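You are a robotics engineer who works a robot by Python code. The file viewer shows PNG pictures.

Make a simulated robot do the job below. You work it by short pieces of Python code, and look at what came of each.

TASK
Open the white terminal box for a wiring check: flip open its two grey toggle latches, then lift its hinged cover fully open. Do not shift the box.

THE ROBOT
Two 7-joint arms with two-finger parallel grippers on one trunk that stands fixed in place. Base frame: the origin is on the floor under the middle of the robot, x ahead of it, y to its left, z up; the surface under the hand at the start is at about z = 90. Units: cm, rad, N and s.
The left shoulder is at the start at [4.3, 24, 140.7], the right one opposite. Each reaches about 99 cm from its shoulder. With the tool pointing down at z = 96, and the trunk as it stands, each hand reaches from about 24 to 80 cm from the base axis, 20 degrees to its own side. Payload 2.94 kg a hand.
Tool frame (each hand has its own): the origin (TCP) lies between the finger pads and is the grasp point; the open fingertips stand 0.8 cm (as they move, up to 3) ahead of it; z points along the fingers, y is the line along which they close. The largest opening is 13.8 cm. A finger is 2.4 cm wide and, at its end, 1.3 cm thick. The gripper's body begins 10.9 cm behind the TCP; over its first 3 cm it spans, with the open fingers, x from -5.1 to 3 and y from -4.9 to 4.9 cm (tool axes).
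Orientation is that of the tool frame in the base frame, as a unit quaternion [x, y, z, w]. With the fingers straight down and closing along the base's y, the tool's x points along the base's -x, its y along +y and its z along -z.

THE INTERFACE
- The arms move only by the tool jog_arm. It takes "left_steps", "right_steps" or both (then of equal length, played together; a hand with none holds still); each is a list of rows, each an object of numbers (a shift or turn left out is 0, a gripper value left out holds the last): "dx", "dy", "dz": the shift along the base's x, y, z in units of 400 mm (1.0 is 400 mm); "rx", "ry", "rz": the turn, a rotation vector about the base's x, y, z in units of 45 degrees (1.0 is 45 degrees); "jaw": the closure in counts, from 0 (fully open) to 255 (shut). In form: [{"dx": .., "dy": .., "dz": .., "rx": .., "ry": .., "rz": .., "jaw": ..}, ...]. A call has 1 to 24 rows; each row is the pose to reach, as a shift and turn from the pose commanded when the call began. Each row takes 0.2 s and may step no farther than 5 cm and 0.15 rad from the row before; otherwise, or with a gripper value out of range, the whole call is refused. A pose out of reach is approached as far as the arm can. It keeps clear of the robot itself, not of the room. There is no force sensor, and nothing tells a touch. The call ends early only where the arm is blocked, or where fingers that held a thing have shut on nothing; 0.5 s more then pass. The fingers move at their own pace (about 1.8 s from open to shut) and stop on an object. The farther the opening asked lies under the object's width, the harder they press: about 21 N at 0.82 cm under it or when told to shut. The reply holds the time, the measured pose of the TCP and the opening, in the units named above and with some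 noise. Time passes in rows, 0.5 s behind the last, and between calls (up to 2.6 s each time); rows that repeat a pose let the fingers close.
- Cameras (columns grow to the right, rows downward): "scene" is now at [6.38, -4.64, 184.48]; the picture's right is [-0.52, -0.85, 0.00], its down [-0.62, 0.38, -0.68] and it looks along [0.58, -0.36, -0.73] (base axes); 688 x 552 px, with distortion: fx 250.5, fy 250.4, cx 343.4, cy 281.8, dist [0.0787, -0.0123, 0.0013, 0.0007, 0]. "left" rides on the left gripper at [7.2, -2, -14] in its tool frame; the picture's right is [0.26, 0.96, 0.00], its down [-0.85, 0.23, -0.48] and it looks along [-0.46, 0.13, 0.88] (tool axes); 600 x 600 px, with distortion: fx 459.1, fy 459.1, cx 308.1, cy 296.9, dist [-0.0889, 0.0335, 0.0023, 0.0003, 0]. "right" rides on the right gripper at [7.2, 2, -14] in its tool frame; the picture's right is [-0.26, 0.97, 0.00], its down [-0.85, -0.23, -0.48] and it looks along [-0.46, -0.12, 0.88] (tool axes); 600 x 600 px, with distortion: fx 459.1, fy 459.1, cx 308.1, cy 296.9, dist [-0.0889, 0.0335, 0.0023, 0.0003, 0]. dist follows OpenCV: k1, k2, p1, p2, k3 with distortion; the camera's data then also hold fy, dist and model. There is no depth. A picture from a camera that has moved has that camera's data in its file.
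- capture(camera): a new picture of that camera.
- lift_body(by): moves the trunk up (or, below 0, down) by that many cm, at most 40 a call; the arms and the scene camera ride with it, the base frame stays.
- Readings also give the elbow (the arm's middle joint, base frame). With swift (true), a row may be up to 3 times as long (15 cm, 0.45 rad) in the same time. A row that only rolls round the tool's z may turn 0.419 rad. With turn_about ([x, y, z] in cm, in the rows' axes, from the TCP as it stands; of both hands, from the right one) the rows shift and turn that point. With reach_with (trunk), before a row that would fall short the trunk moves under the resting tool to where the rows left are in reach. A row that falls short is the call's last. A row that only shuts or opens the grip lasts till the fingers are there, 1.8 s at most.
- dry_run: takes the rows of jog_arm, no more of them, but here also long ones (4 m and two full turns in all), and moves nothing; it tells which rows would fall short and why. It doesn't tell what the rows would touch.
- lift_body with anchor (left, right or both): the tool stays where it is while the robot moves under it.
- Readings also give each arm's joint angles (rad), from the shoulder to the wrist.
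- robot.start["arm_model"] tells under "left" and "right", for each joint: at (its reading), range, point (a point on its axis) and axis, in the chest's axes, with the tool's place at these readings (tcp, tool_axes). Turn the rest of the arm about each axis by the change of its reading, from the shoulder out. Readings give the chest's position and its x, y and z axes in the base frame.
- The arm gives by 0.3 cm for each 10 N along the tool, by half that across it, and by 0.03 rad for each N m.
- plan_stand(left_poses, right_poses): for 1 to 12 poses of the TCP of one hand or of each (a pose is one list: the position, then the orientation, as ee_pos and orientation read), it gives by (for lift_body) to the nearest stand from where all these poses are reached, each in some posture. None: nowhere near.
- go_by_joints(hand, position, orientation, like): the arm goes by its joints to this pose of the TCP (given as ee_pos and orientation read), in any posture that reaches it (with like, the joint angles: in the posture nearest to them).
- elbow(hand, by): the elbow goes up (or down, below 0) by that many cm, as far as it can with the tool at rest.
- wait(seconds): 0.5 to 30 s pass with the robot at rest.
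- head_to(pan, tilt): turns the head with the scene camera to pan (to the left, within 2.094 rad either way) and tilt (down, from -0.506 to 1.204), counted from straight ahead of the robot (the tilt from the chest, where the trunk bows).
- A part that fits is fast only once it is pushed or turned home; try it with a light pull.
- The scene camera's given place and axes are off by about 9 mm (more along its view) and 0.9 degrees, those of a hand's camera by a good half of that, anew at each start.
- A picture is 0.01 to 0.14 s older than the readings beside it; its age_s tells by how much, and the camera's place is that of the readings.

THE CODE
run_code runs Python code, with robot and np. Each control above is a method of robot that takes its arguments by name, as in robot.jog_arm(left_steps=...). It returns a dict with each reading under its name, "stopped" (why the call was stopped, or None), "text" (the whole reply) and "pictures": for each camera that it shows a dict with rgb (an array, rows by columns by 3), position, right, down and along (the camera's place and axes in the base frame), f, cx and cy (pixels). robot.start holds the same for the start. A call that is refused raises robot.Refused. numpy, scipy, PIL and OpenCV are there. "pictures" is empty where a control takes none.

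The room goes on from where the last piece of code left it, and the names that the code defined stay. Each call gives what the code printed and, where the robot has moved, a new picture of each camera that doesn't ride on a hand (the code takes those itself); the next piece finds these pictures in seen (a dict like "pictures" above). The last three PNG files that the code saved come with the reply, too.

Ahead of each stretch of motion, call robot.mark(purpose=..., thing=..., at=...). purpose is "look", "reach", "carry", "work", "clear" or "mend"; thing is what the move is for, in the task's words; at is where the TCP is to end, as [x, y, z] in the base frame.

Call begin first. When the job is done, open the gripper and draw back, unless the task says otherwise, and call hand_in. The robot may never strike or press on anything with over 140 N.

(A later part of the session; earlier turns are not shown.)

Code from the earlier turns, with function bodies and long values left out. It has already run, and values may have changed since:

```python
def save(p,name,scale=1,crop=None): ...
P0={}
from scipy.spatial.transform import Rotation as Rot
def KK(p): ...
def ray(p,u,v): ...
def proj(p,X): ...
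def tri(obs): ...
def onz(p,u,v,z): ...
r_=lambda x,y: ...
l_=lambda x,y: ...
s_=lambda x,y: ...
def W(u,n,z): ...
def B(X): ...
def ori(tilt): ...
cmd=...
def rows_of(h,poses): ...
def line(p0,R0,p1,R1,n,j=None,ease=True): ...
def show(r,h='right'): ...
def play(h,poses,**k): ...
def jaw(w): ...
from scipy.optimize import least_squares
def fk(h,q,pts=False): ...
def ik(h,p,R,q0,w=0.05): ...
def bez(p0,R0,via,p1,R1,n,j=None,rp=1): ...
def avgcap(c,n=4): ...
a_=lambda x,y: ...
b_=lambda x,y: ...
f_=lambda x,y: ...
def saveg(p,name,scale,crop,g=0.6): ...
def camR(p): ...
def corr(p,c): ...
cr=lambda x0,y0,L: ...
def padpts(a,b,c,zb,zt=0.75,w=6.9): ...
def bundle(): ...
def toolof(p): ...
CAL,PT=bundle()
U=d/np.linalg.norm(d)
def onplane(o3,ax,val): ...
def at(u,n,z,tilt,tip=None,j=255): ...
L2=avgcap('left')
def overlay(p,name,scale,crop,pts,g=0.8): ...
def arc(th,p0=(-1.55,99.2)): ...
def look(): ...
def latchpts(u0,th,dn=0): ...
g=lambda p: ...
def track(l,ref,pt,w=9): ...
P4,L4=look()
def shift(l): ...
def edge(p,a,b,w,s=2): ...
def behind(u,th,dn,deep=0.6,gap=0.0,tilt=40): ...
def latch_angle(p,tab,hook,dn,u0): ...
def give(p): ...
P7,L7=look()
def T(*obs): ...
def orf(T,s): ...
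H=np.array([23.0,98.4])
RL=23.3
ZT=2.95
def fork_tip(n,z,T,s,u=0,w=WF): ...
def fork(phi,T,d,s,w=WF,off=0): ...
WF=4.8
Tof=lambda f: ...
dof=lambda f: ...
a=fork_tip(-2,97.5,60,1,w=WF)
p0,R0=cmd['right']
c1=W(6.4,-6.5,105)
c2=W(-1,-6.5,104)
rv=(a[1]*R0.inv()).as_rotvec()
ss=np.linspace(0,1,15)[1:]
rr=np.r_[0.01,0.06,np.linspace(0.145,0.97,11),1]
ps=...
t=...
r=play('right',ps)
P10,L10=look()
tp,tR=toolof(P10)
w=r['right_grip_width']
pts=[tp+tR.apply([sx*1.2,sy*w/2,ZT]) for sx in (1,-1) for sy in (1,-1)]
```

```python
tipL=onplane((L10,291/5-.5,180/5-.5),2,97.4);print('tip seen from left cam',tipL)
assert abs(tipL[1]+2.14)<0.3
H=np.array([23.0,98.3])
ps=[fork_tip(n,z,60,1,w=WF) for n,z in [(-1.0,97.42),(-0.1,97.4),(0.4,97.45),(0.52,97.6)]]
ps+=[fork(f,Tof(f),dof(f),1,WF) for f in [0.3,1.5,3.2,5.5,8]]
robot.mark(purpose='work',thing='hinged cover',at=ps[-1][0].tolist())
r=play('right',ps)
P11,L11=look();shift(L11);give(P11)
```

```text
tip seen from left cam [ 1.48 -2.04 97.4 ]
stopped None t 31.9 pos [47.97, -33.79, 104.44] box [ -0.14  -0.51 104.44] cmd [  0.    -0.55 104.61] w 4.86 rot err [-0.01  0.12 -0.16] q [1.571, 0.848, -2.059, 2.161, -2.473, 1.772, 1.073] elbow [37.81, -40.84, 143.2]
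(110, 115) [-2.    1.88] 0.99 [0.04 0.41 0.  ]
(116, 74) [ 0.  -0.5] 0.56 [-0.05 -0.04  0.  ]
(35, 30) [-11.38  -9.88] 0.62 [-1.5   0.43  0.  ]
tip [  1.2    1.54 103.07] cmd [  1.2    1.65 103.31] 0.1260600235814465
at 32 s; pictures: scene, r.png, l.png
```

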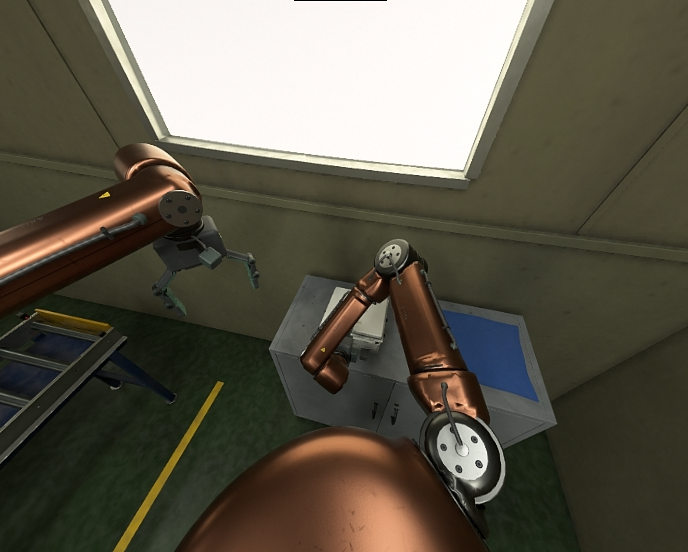

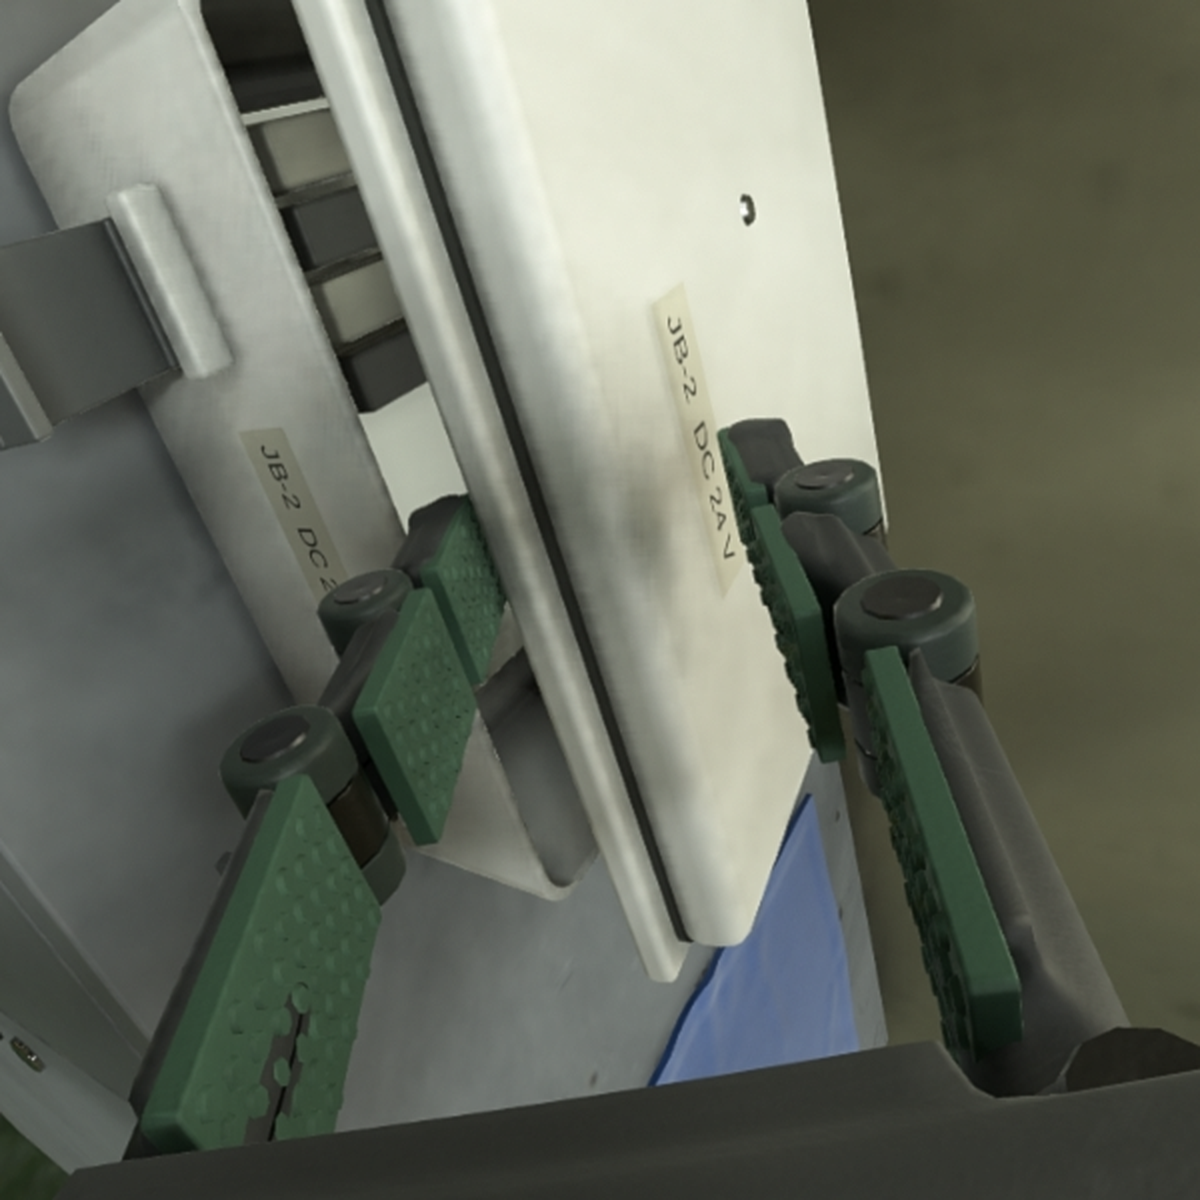

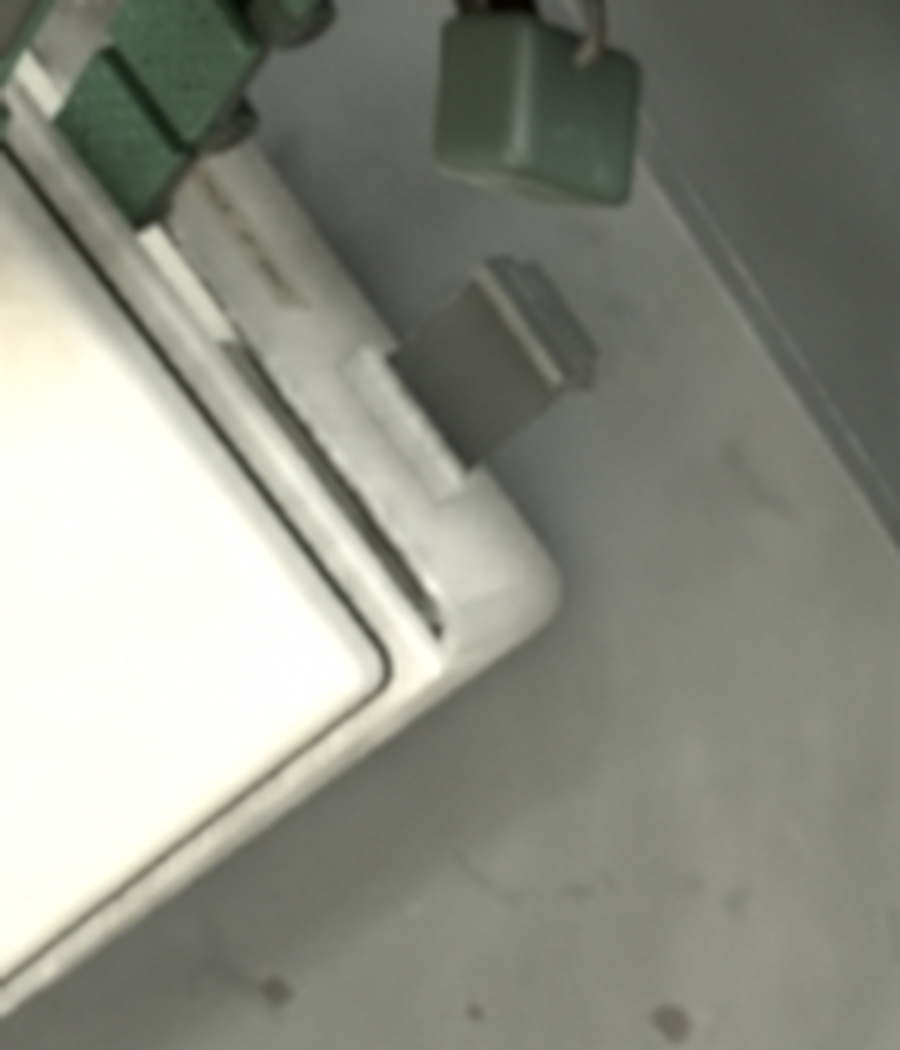

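```python
def shift(l):
    out=[]
    for pt,z,ref in [((111,117),90,L2),((55,198),90,L2),((112,72),96.5,L10),((99,56),96.5,L10),((55,198),90,L10)]:
        d,v=track(l,ref,pt,7);out.append((pt,round(v,2),(onplane((ref,pt[0]+d[0],pt[1]+d[1]),2,z)-onplane((ref,*pt),2,z))[:2].round(2).tolist()))
    print(out)
shift(L11)
ps=[fork(f,Tof(f),dof(f),1,WF) for f in [10.5,14,18,22,26,30]]
robot.mark(purpose='work',thing='hinged cover',at=ps[-1][0].tolist())
r=play('right',ps)
P12,L12=look();shift(L12);give(P12)
```

```text
[((111, 117), 1.0, [0.05, 0.43]), ((55, 198), 0.99, [-0.01, 0.02]), ((112, 72), 0.95, [-0.02, 0.08]), ((99, 56), 0.8, [0.09, 0.09]), ((55, 198), 0.99, [0.01, 0.01])]
stopped None t 33.7 pos [50.59, -35.97, 112.43] box [  0.17   2.89 112.43] cmd [  0.     3.08 112.69] w 4.86 rot err [ 0.04  0.02 -0.05] q [1.78, 1.077, -2.039, 2.218, -2.339, 1.607, 0.855] elbow [33.11, -46.02, 151.26]
[((111, 117), 1.0, [0.04, 0.48]), ((55, 198), 0.94, [0.0, 0.03]), ((112, 72), 0.76, [-0.05, 0.1]), ((99, 56), 0.58, [0.4, 0.08]), ((55, 198), 0.95, [0.01, 0.01])]
tip [  1.27   4.95 111.06] cmd [  1.2    5.18 111.24] 0.0415802829268047
at 34 s; pictures: scene, r.png, l.png
```

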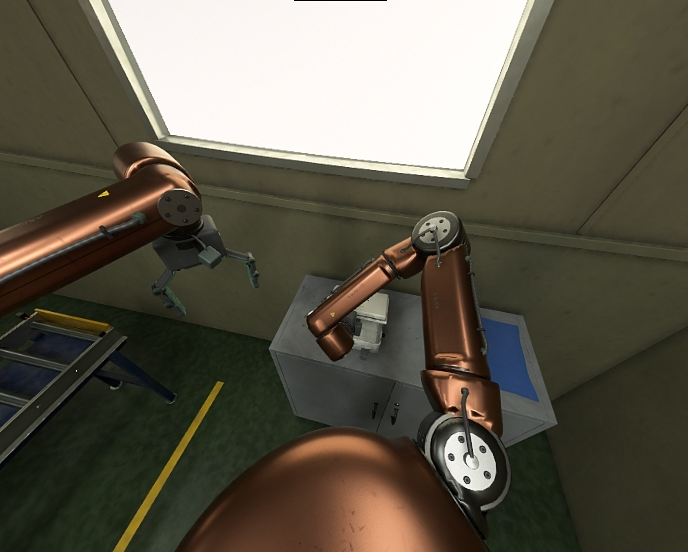

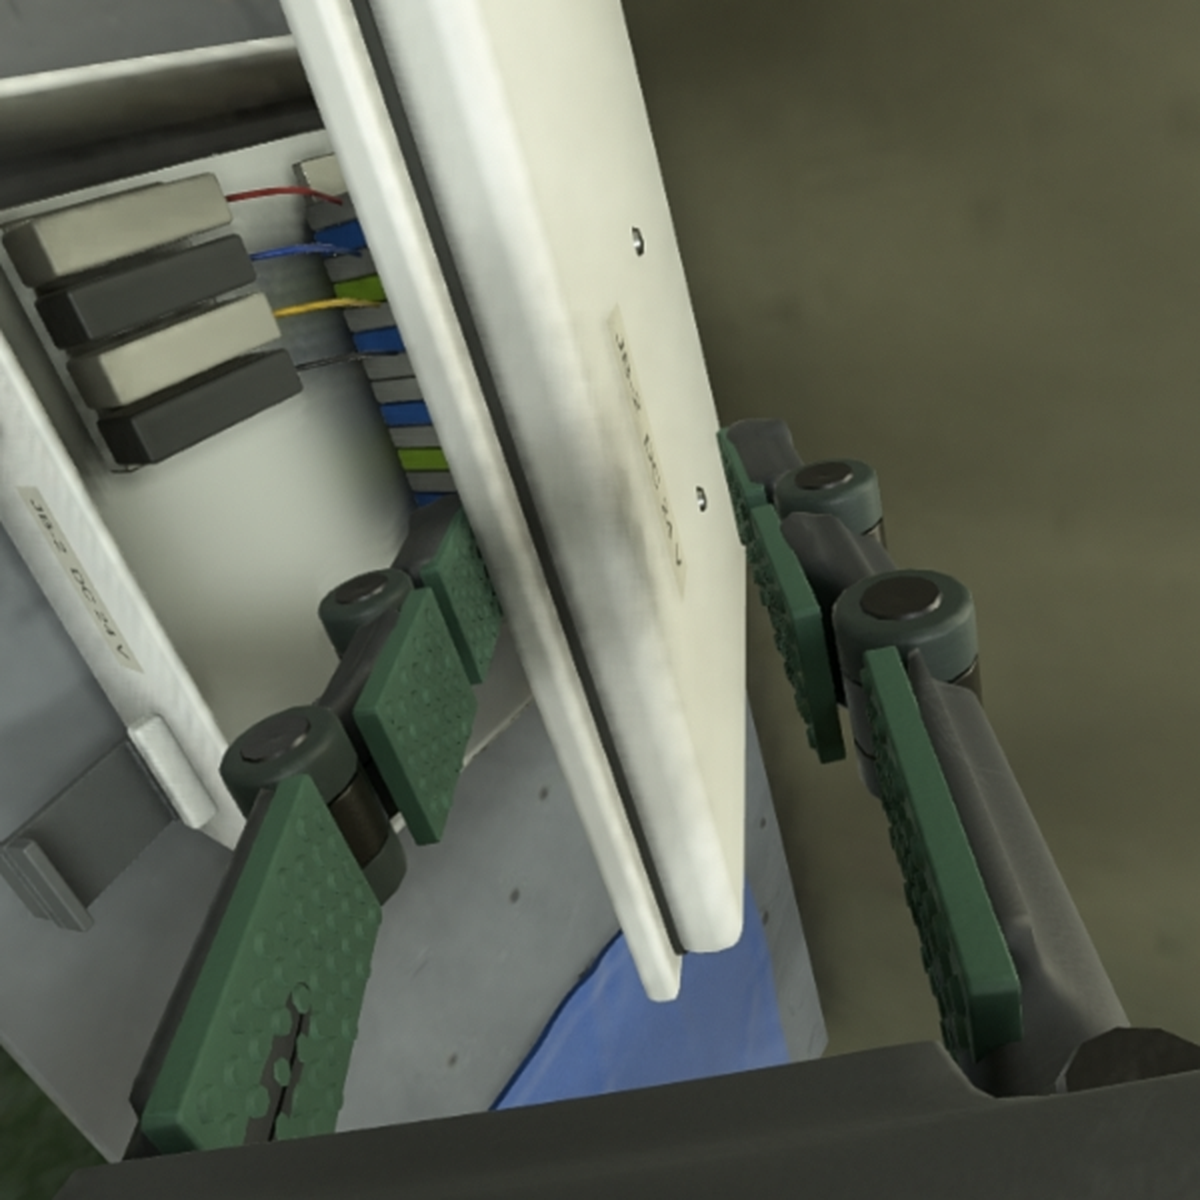

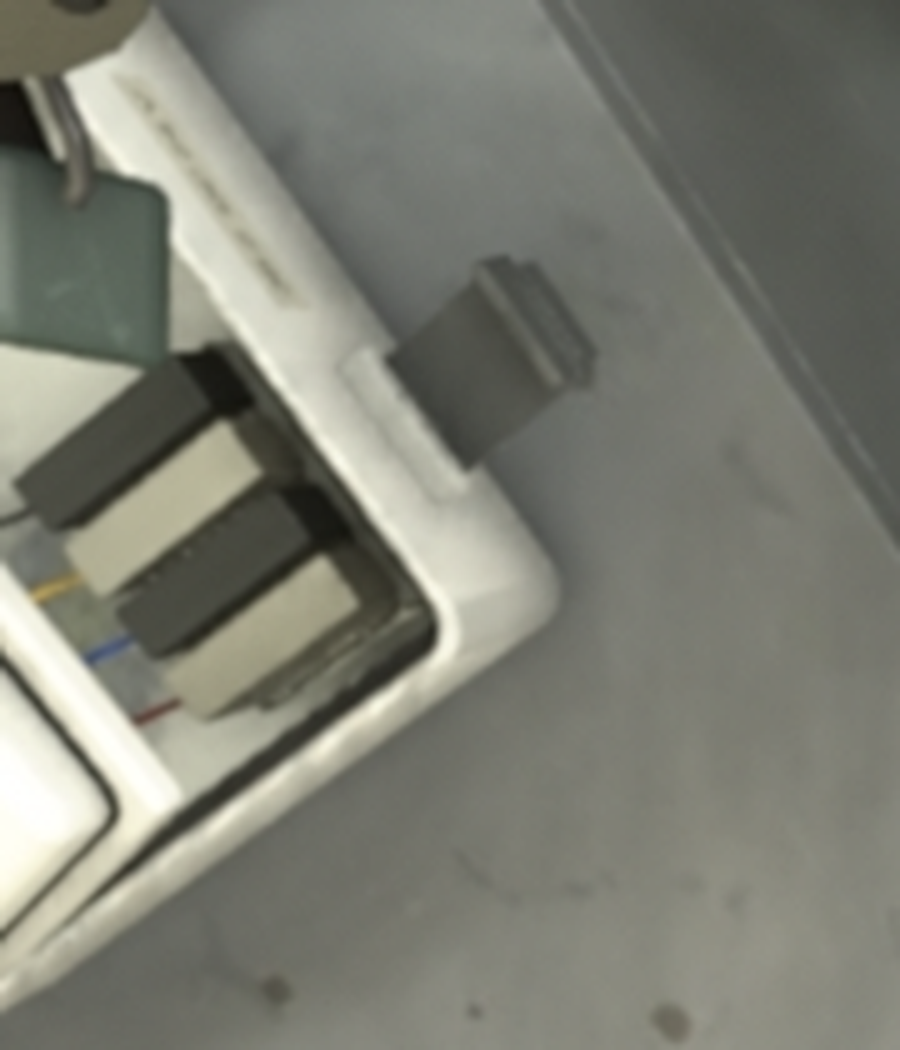

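```python
LID={'s2':[(P10,839,189,2),(P11,747,210,2),(P12,637,241,2)],
's1':[(P10,879,457,2),None,(P12,701,499,2)],
'rimR':[(P10,717,920,2),(P11,662,980,2),(P12,663,999,2)],
'gasR':[(P10,740,884,2),(P11,685,940,2),(P12,677,950,2)],
'gasL':[(L10,455,640,5),(L11,387,668,5),(L12,116,810,5)],
'rimL':[(L10,513,645,5),(L11,445,668,5),(L12,182,803,5)]}
X0={'s2':[3.95,11.7,100.92],'s1':[-4.1,11.75,100.92],'rimR':[-12.6,-0.25,98.75],'gasR':[-11.7,0.6,99.3],'gasL':[11.69,0.61,99.35],'rimL':[12.35,-0.2,98.5]}
def rotl(X,Hh,f):
    f=np.radians(f);d=np.array(X[1:])-Hh;return np.array([X[0],Hh[0]+d[0]*np.cos(f)+d[1]*np.sin(f),Hh[1]-d[0]*np.sin(f)+d[1]*np.cos(f)])
def fithinge(f0):
    m=len(f0);ks=list(LID)
    def f(x):
        Hh=x[:2];ph=np.r_[0,x[2:2+m]];X=x[2+m:].reshape(-1,3);res=list((Hh-[23,98.3])/1.0)
        for k,Xk in zip(ks,X):
            res+=list((Xk-X0[k])/0.12)
            for o,p_ in zip(LID[k],ph):
                if o is None: continue
                p,a,b,s=o;Y=rotl(Xk,Hh,p_)+[0,0.1*(p_!=0),0];res+=list((proj(corr(p,CAL[p['cam']]),W(*Y))[0]-[a/s-.5,b/s-.5])/(1.5 if p['cam']=='right' else .7))
        return res
    s=least_squares(f,np.r_[23,98.3,f0,np.array([X0[k] for k in ks]).ravel()]);print(s.x[:2+m],np.sqrt(np.diag(np.linalg.inv(s.jac.T@s.jac)))[:2+m],np.sqrt(np.mean(s.fun**2)));return s.x
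x=fithinge([8,30])
```

```text
[24.82 97.51  6.77 26.74] [0.36 0.2  0.19 0.47] 0.8060997277851967
at 34 s; pictures: none, as the robot has not moved
```

```python
H=np.array([23.4,98.1]);RL=23.7
ps=[fork(f,Tof(f),dof(f),1,WF) for f in [33,37,42,47,52,57,61,64]]
robot.mark(purpose='work',thing='hinged cover',at=ps[-1][0].tolist())
r=play('right',ps)
P13,L13=look();shift(L13);give(P13)
```

```text
stopped None t 35.8 pos [58.69, -44.19, 120.3] box [  0.07  14.43 120.3 ] cmd [  0.    14.35 120.36] w 4.79 rot err [ 0.08 -0.25  0.05] q [1.934, 1.403, -2.016, 1.862, -1.962, 1.213, 0.141] elbow [23.12, -53.13, 155.23]
[((111, 117), 1.0, [0.01, 0.43]), ((55, 198), 0.94, [0.04, 0.01]), ((112, 72), 0.91, [-0.02, 0.11]), ((99, 56), 0.82, [1.5, 0.1]), ((55, 198), 0.95, [0.05, -0.01])]
tip [  1.23  15.94 118.33] cmd [  1.2   15.98 118.41] 0.06233525689323961
at 36 s; pictures: scene, r.png, l.png
```

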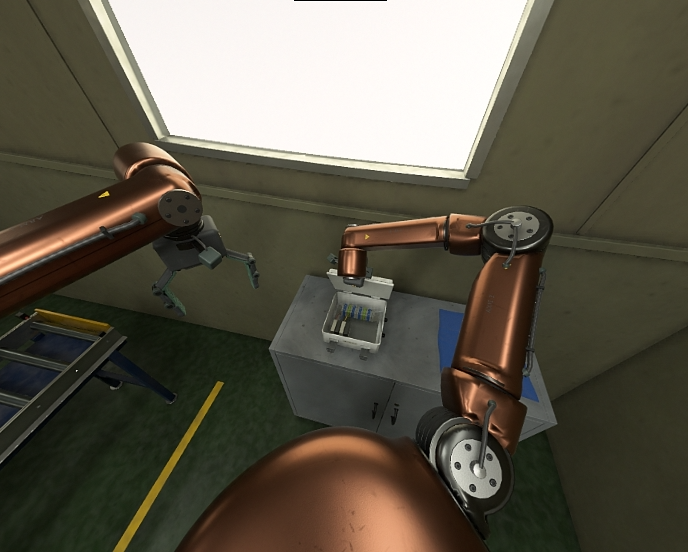

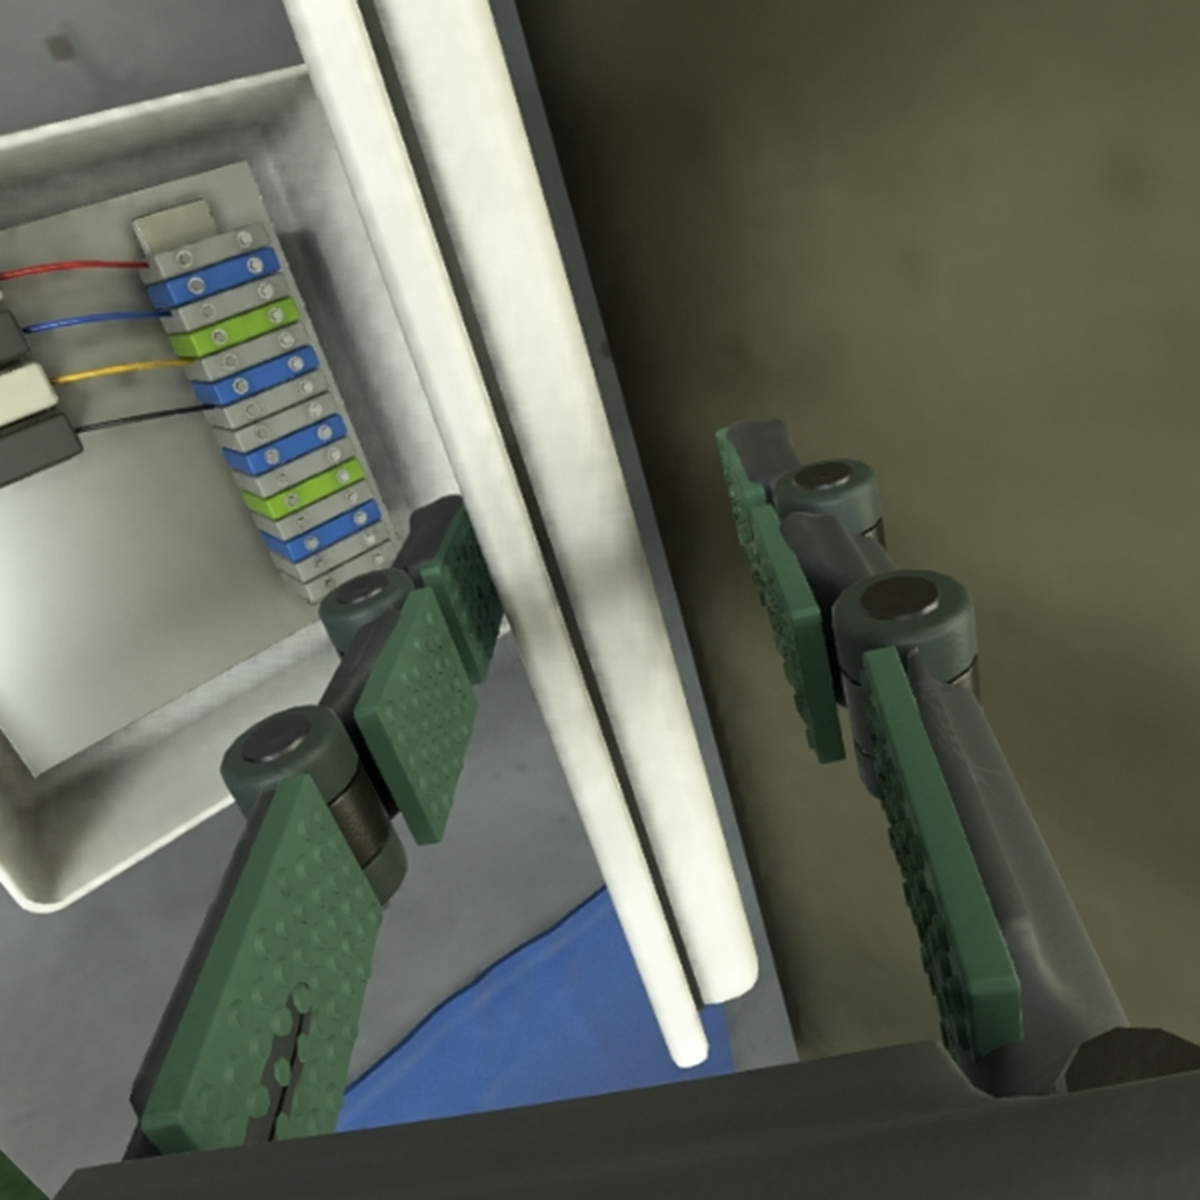

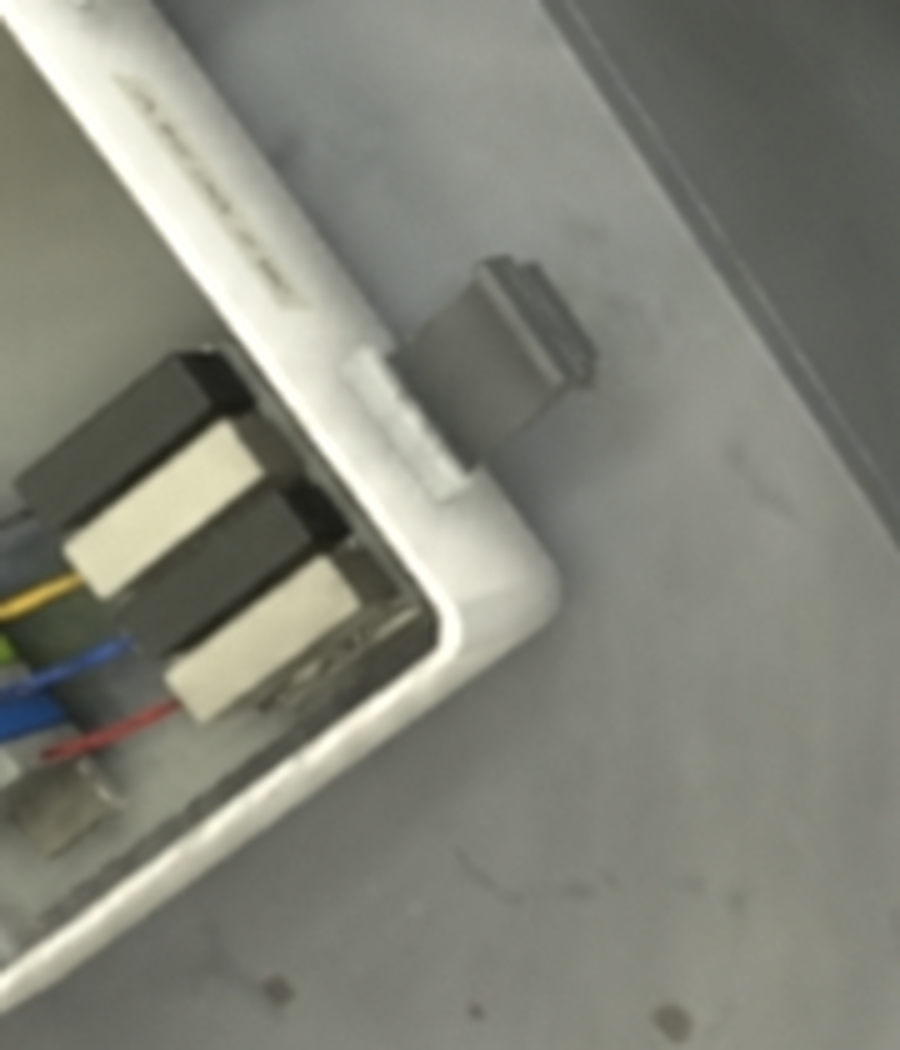

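```python
LID['rimR'].append((P13,690,1066,2));LID['gasR'].append((P13,699,1005,2))
x=fithinge([8,30,62])
def fingers(p,Hh,f,w=4.8):
    tp,tR=toolof(p);f=np.radians(f);er=np.array([-np.cos(f),np.sin(f)]);et=np.array([np.sin(f),np.cos(f)])
    for sy in (-1,1):
        b=B(tp+tR.apply([0,sy*w/2,ZT]));print('tip',b,'in closed-lid frame',rotl(b,Hh,-np.degrees(f)))
fingers(P13,x[:2],x[4])
print('rim corner',onplane((P13,690/2-.5,1066/2-.5),0,-12.6),onplane((P12,663/2-.5,999/2-.5),0,-12.6),onplane((P10,717/2-.5,920/2-.5),0,-12.6))
print('back wall top',onplane((P13,305/2-.5,68/2-.5),2,98.25))
S=avgcap('scene',4);S['cam']='scene';save(S,'s.png',9,(305,245,415,370))
```

```text
[24.76 97.5   6.78 26.8  59.05] [0.28 0.19 0.18 0.42 0.79] 0.793516194320957
tip [  0.03  14.35 116.48] in closed-lid frame [ 0.03  3.12 98.33]
tip [  0.03  18.04 119.56] in closed-lid frame [  0.03   2.38 103.07]
rim corner [-12.6   12.95 119.67] [-12.6    3.03 109.97] [-12.6   -0.37  98.69]
back wall top [11.4  22.14 98.25]
at 36 s; pictures: s.png
```

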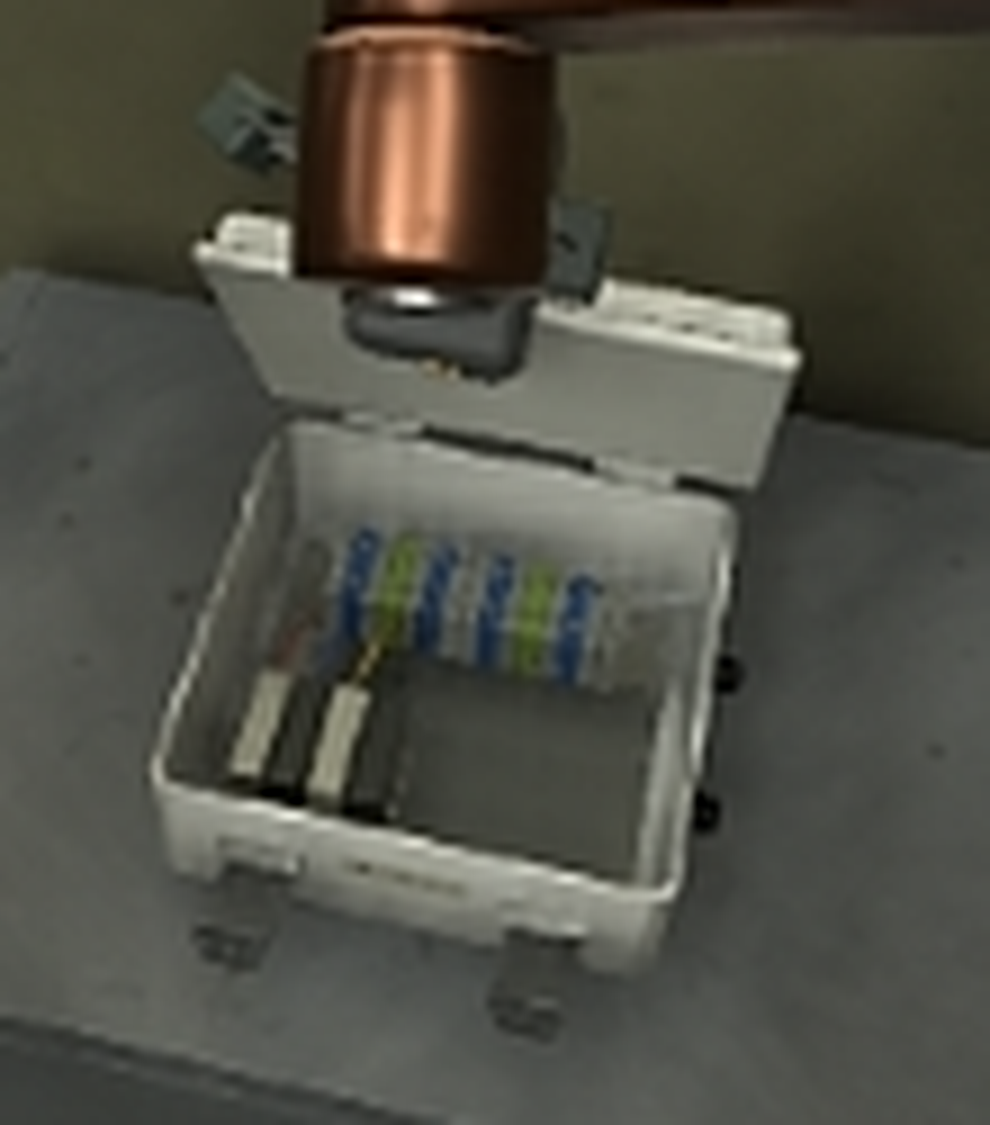

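```python
H=np.array([24.1,98.0]);RL=24.4
Tof=lambda f:np.interp(f,[62.4,90,105,120],[39.9,25,17,8])
dof=lambda f:np.interp(f,[62.4,85],[3.46,4.3])
ps=[fork(f,Tof(f),dof(f),1,WF) for f in [65,69,74,79,84,88,91]]
robot.mark(purpose='work',thing='hinged cover',at=ps[-1][0].tolist())
r=play('right',ps)
def shift(l):
    out=[]
    for pt,z,ref in [((111,117),90,L2),((134,204),90,L2),((112,72),96.5,L13),((66,114),94,L13),((134,204),90,L13)]:
        d,v=track(l,ref,pt,7);out.append((pt,round(v,2),(onplane((ref,pt[0]+d[0],pt[1]+d[1]),2,z)-onplane((ref,*pt),2,z))[:2].round(2).tolist()))
    print(out)
P14,L14=look();shift(L14);give(P14)
```

```text
stopped None t 37.8 pos [66.56, -51.96, 121.77] box [  0.12  25.49 121.77] cmd [  0.    25.41 121.78] w 4.79 rot err [ 0.4  -0.09 -0.16] q [1.784, 1.339, -1.922, 1.253, -1.485, 1.147, -0.529] elbow [26.15, -52.89, 152.48]
[((111, 117), 1.0, [0.0, 0.42]), ((134, 204), 1.0, [-0.01, -0.03]), ((112, 72), 0.97, [0.01, -0.01]), ((66, 114), 0.99, [-0.0, -0.03]), ((134, 204), 1.0, [-0.02, -0.01])]
tip [  1.23  26.5  119.54] cmd [  1.2   26.47 119.46] 0.23438315665040318
at 38 s; pictures: scene, r.png, l.png
```

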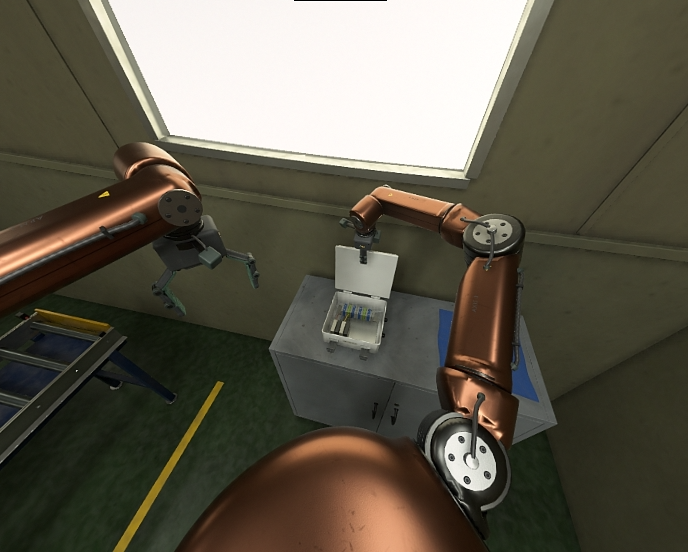

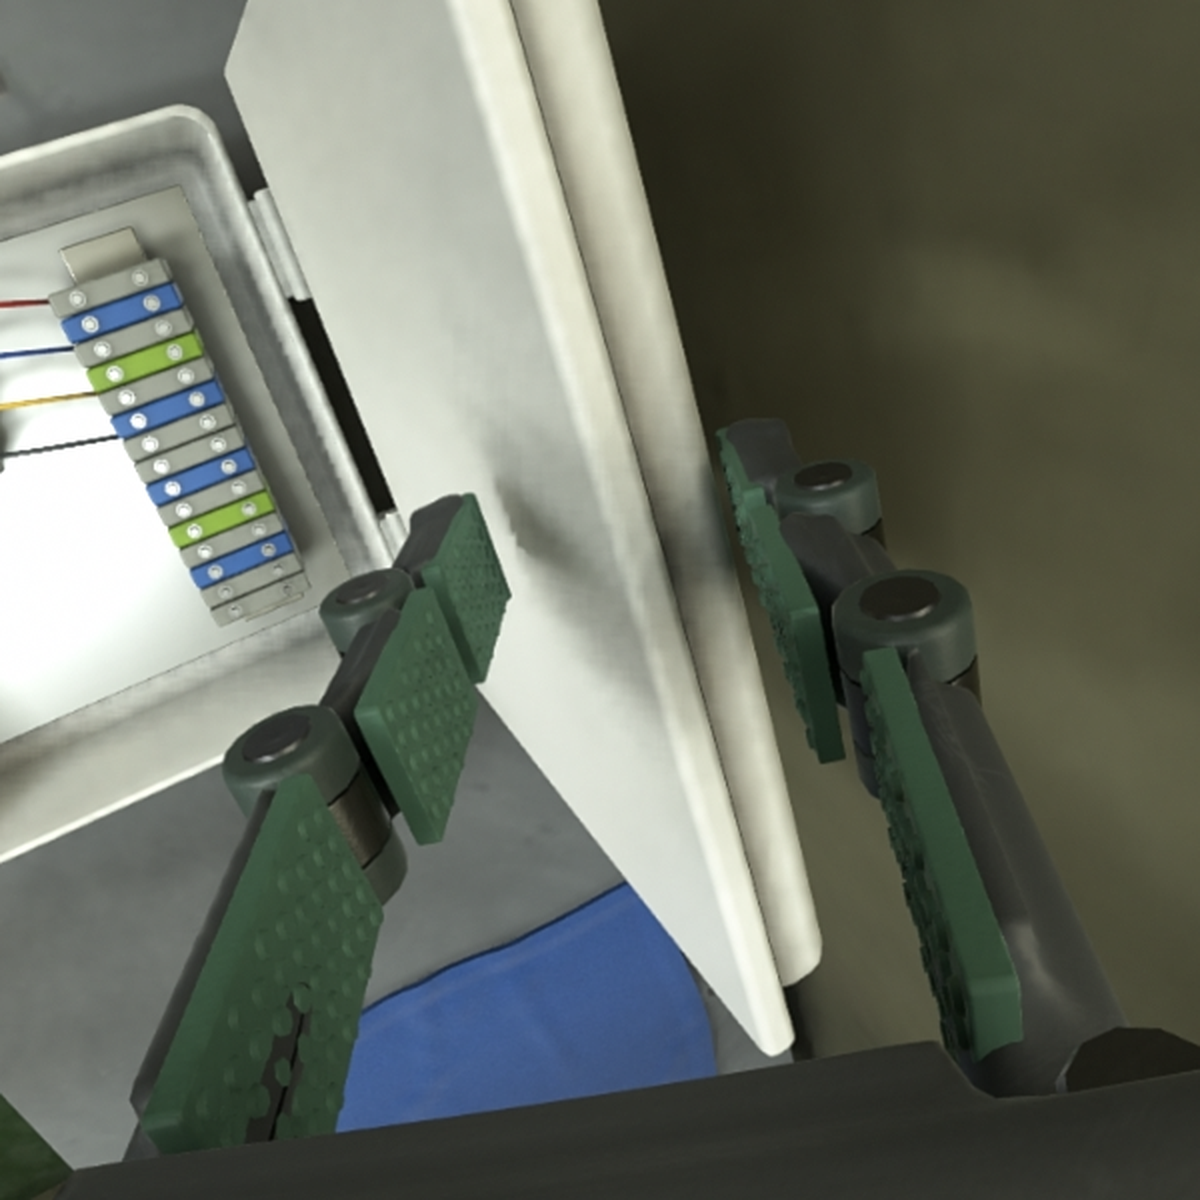

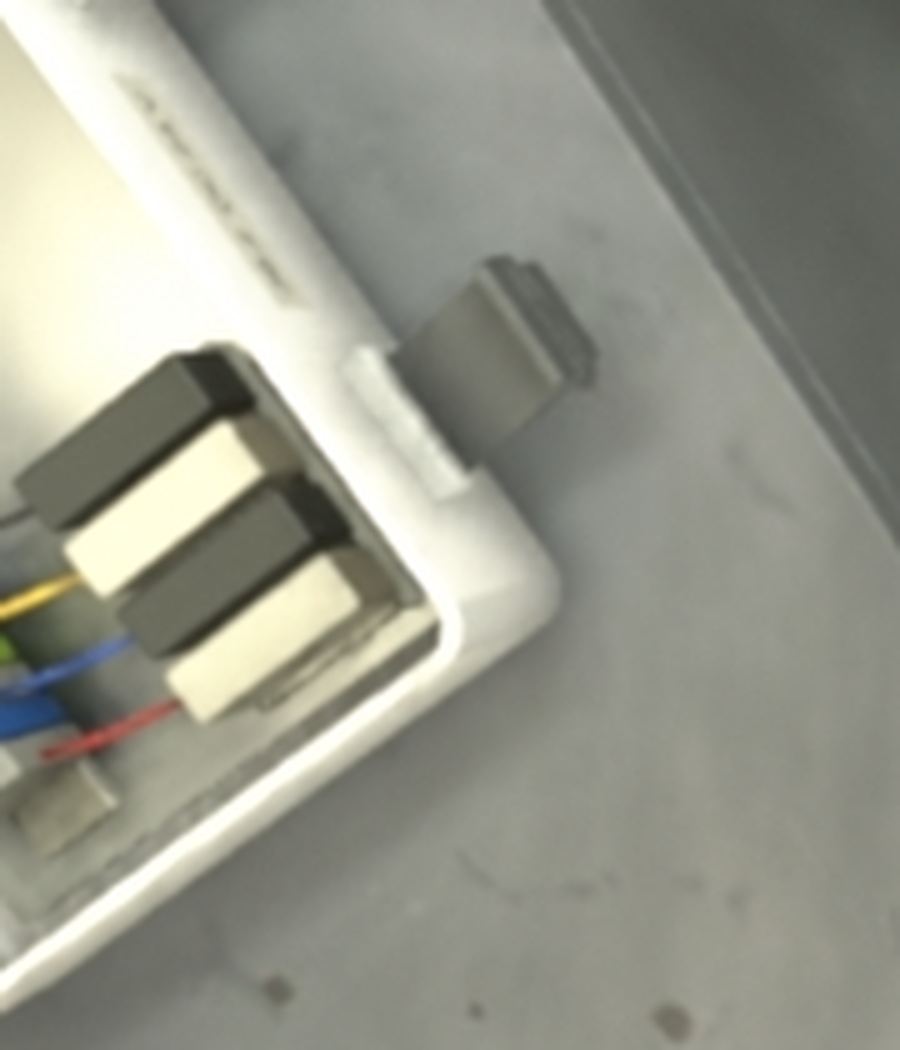

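```python
LID['rimR'].append((P14,777,1054,2));LID['gasR'].append((P14,779,988,2))
x=fithinge([8,30,62,92]);fingers(P14,x[:2],x[5])
print('rim corner',onplane((P14,777/2-.5,1054/2-.5),0,-12.6),'hinge',onplane((P14,302/2-.5,299/2-.5),2,98.3),'lid rear corner',onplane((P14,224/2-.5,70/2-.5),0,12.4))
def gaps(p,Hh,f):
    tp,tR=toolof(p)
    for nm,X in [('rim edge',[0,-0.3,98.25]),('dome corner',[0,0.75,100.75])]:
        print(nm,'in tool',tR.inv().apply(W(*(rotl(X,Hh,f)+[0,.1,0]))-tp))
gaps(P14,x[:2],x[5])
```

```text
[24.6  97.57  6.84 27.02 59.47 90.2 ] [0.14 0.15 0.16 0.27 0.49 0.7 ] 0.8019055331710613
tip [  0.04  24.47 118.19] in closed-lid frame [ 0.04  3.99 97.37]
tip [  0.02  28.85 120.16] in closed-lid frame [  0.02   2.   101.74]
rim corner [-12.6   25.8  122.52] hinge [ 4.16 24.06 98.3 ] lid rear corner [12.4  24.68 96.02]
rim edge in tool [-0.02  0.26 -0.55]
dome corner in tool [-0.02  2.11  1.44]
at 38 s; pictures: none, as the robot has not moved
```

```python
Hh=x[:2].copy()
def zt(w): return 2.95-6.2+np.sqrt(6.2**2-(w/2-2.19)**2)
def rear(f,T,w,n0=2.3):
    tip=rotl([0,n0,101.74],Hh,f)[1:];t=np.radians(T)
    c=tip-zt(w)*np.array([np.sin(t),-np.cos(t)])-w/2*np.array([np.cos(t),np.sin(t)])
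    return (W(0,*c),orf(T,1),jaw(w))
ps=[rear(90.2+13.8*s,24.5-9.5*s,4.8+4.4*s,2.1+0.3*s) for s in [0.1,0.24,0.4,0.56,0.72,0.87,1]]
for p in ps: 
    w=13.8*(1-p[2]/255);print(B(p[0]),B(p[0]+p[1].apply([0,-w/2,zt(w)])),B(p[0]+p[1].apply([0,w/2,zt(w)])))
t=robot.dry_run(right_steps=rows_of('right',ps))['text'];print(t);assert 'every row' in t
robot.mark(purpose='work',thing='hinged cover',at=ps[-1][0].tolist())
r=play('right',ps)
P15,L15=look();shift(L15);give(P15)
```

```text
[  0.    25.81 121.56] [  0.    24.58 117.83] [  0.    29.38 119.92]
[ -0.    26.32 121.29] [ -0.    24.71 117.49] [ -0.    30.13 119.7 ]
[  0.    26.9  120.94] [  0.    24.84 117.11] [  0.    30.97 119.43]
[ -0.    27.46 120.55] [  0.    24.94 116.73] [ -0.    31.8  119.12]
[  0.    28.01 120.13] [ -0.    25.03 116.36] [  0.    32.62 118.78]
[  0.    28.51 119.69] [  0.    25.09 116.02] [  0.    33.37 118.43]
[  0.    28.93 119.29] [  0.    25.12 115.72] [  0.    34.01 118.11]
every row is in reach
stopped None t 40.0 pos [68.98, -54.6, 119.22] box [ -0.04  29.07 119.22] cmd [  0.    28.93 119.29] w 9.24 rot err [-0.11  0.1   0.11] q [1.644, 1.218, -1.864, 0.902, -1.267, 1.227, -0.826] elbow [29.96, -50.67, 149.06]
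[((111, 117), 1.0, [-0.01, 0.43]), ((134, 204), 1.0, [-0.02, -0.01]), ((112, 72), 0.97, [0.03, 0.01]), ((66, 114), 1.0, [0.0, 0.0]), ((134, 204), 1.0, [-0.01, 0.02])]
tip [  1.16  29.66 116.73] cmd [  1.2   29.59 116.83] -0.03947226443362032
at 40 s; pictures: scene, r.png, l.png
```

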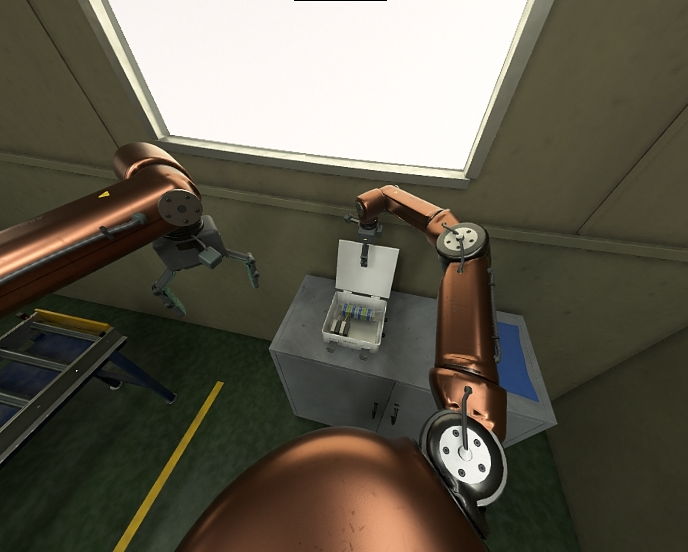

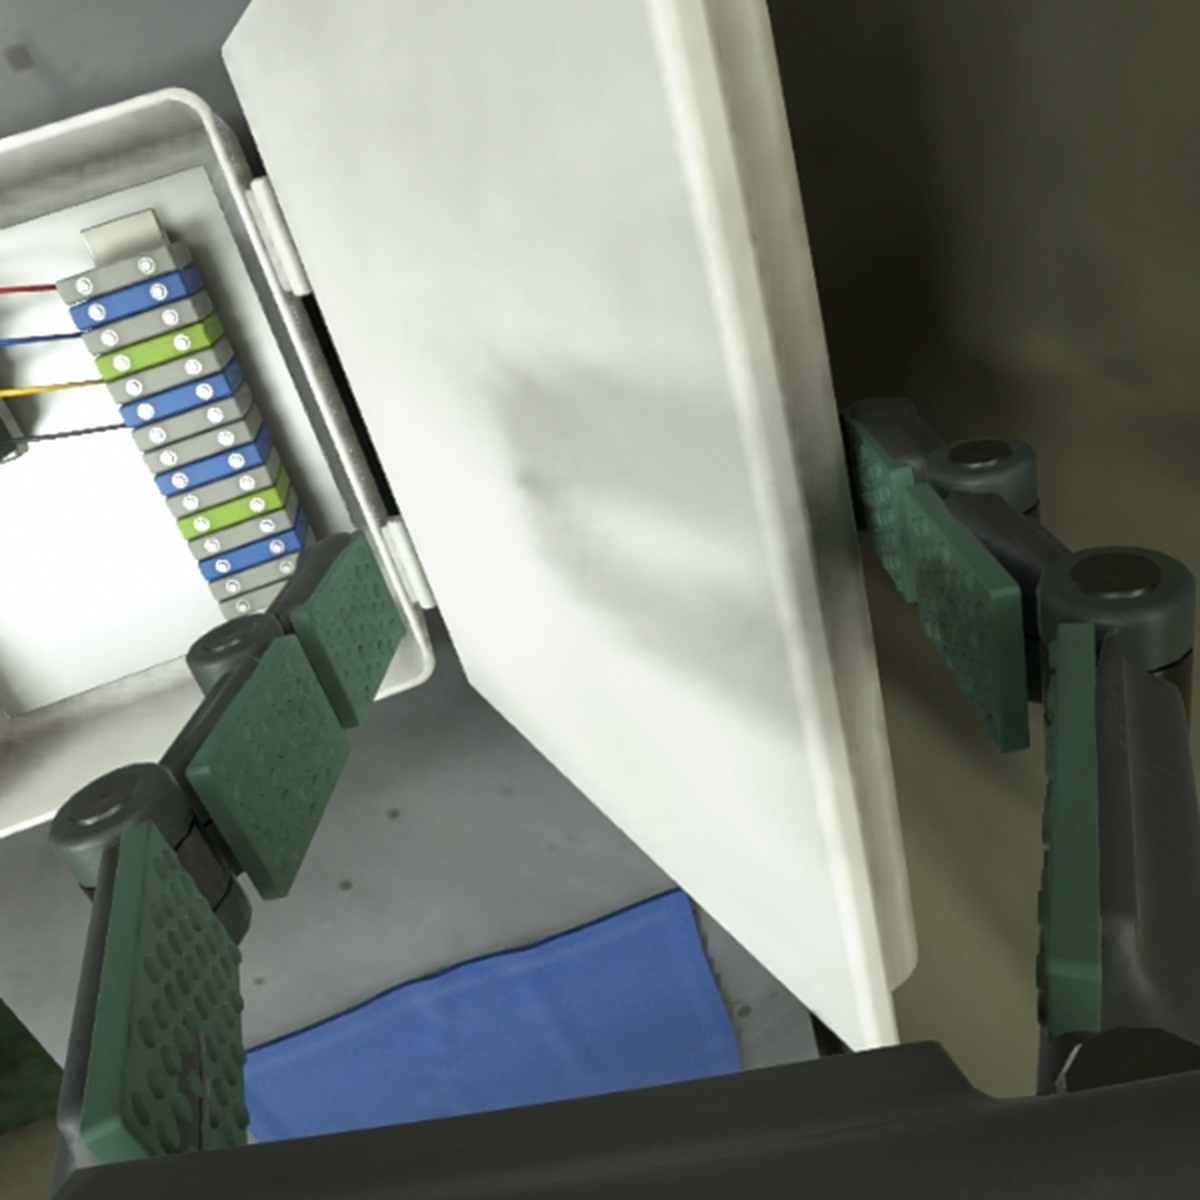

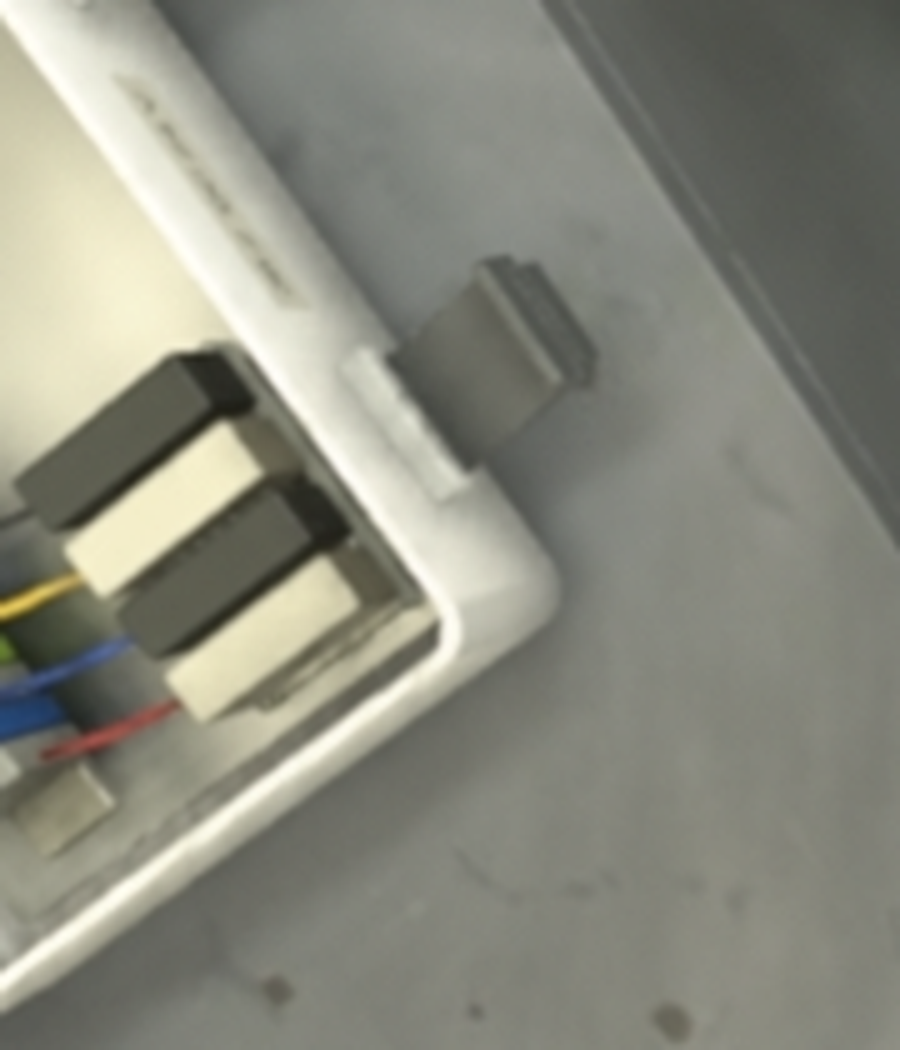

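```python
S=avgcap('scene',4);S['cam']='scene';CAL['scene']=np.zeros(6);saveg(S,'s.png',6,(280,165,460,320),0.7)
print('cab back',onplane((P7,1000/2,548/2),2,89.95),onplane((P4,100/2,791/2),2,89.95),onplane((P13,570/2,200/2),2,89.95),onplane((P13,798/2,1050/2),2,89.95))
print('wall foot',[onplane((P0['left'],x_/1.5,y_/1.5),2,0) for x_,y_ in [(300,372),(500,638),(688,895)]])
print('rail',[onplane((S,300,y_),1,39.5) for y_ in (197,202,207)],'sill',onplane((S,300,165),1,38))
q=corr(P15,CAL['right'])
for f in [102,104,106]: print(f,proj(q,[W(*(rotl([-11.7,.75,100.75],Hh,f)+[0,.1,0])),W(*(rotl([-12.6,-.3,98.75],Hh,f)+[0,.1,0]))])*2+1)
gaps(P15,Hh,104)
```

```text
cab back [25.02 38.31 89.95] [-52.14  38.57  89.95] [ 3.58 37.63 89.95] [-69.28  37.6   89.95]
wall foot [array([53.16, 40.54,  0.  ]), array([153.89,  39.47,   0.  ]), array([321.1 ,  40.62,   0.  ])]
rail [array([ 31.23,  39.5 , 132.26]), array([ 31.54,  39.5 , 129.99]), array([ 31.87,  39.5 , 127.64])] sill [ 28.77  38.   145.75]
102 [[ 906.26  985.84]
 [ 872.49 1093.58]]
104 [[ 930.03  962.74]
 [ 901.54 1069.09]]
106 [[ 951.92  939.69]
 [ 928.65 1044.32]]
rim edge in tool [ 0.02  2.91 -1.68]
dome corner in tool [0.02 4.58 0.45]
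at 40 s; pictures: s.png
```

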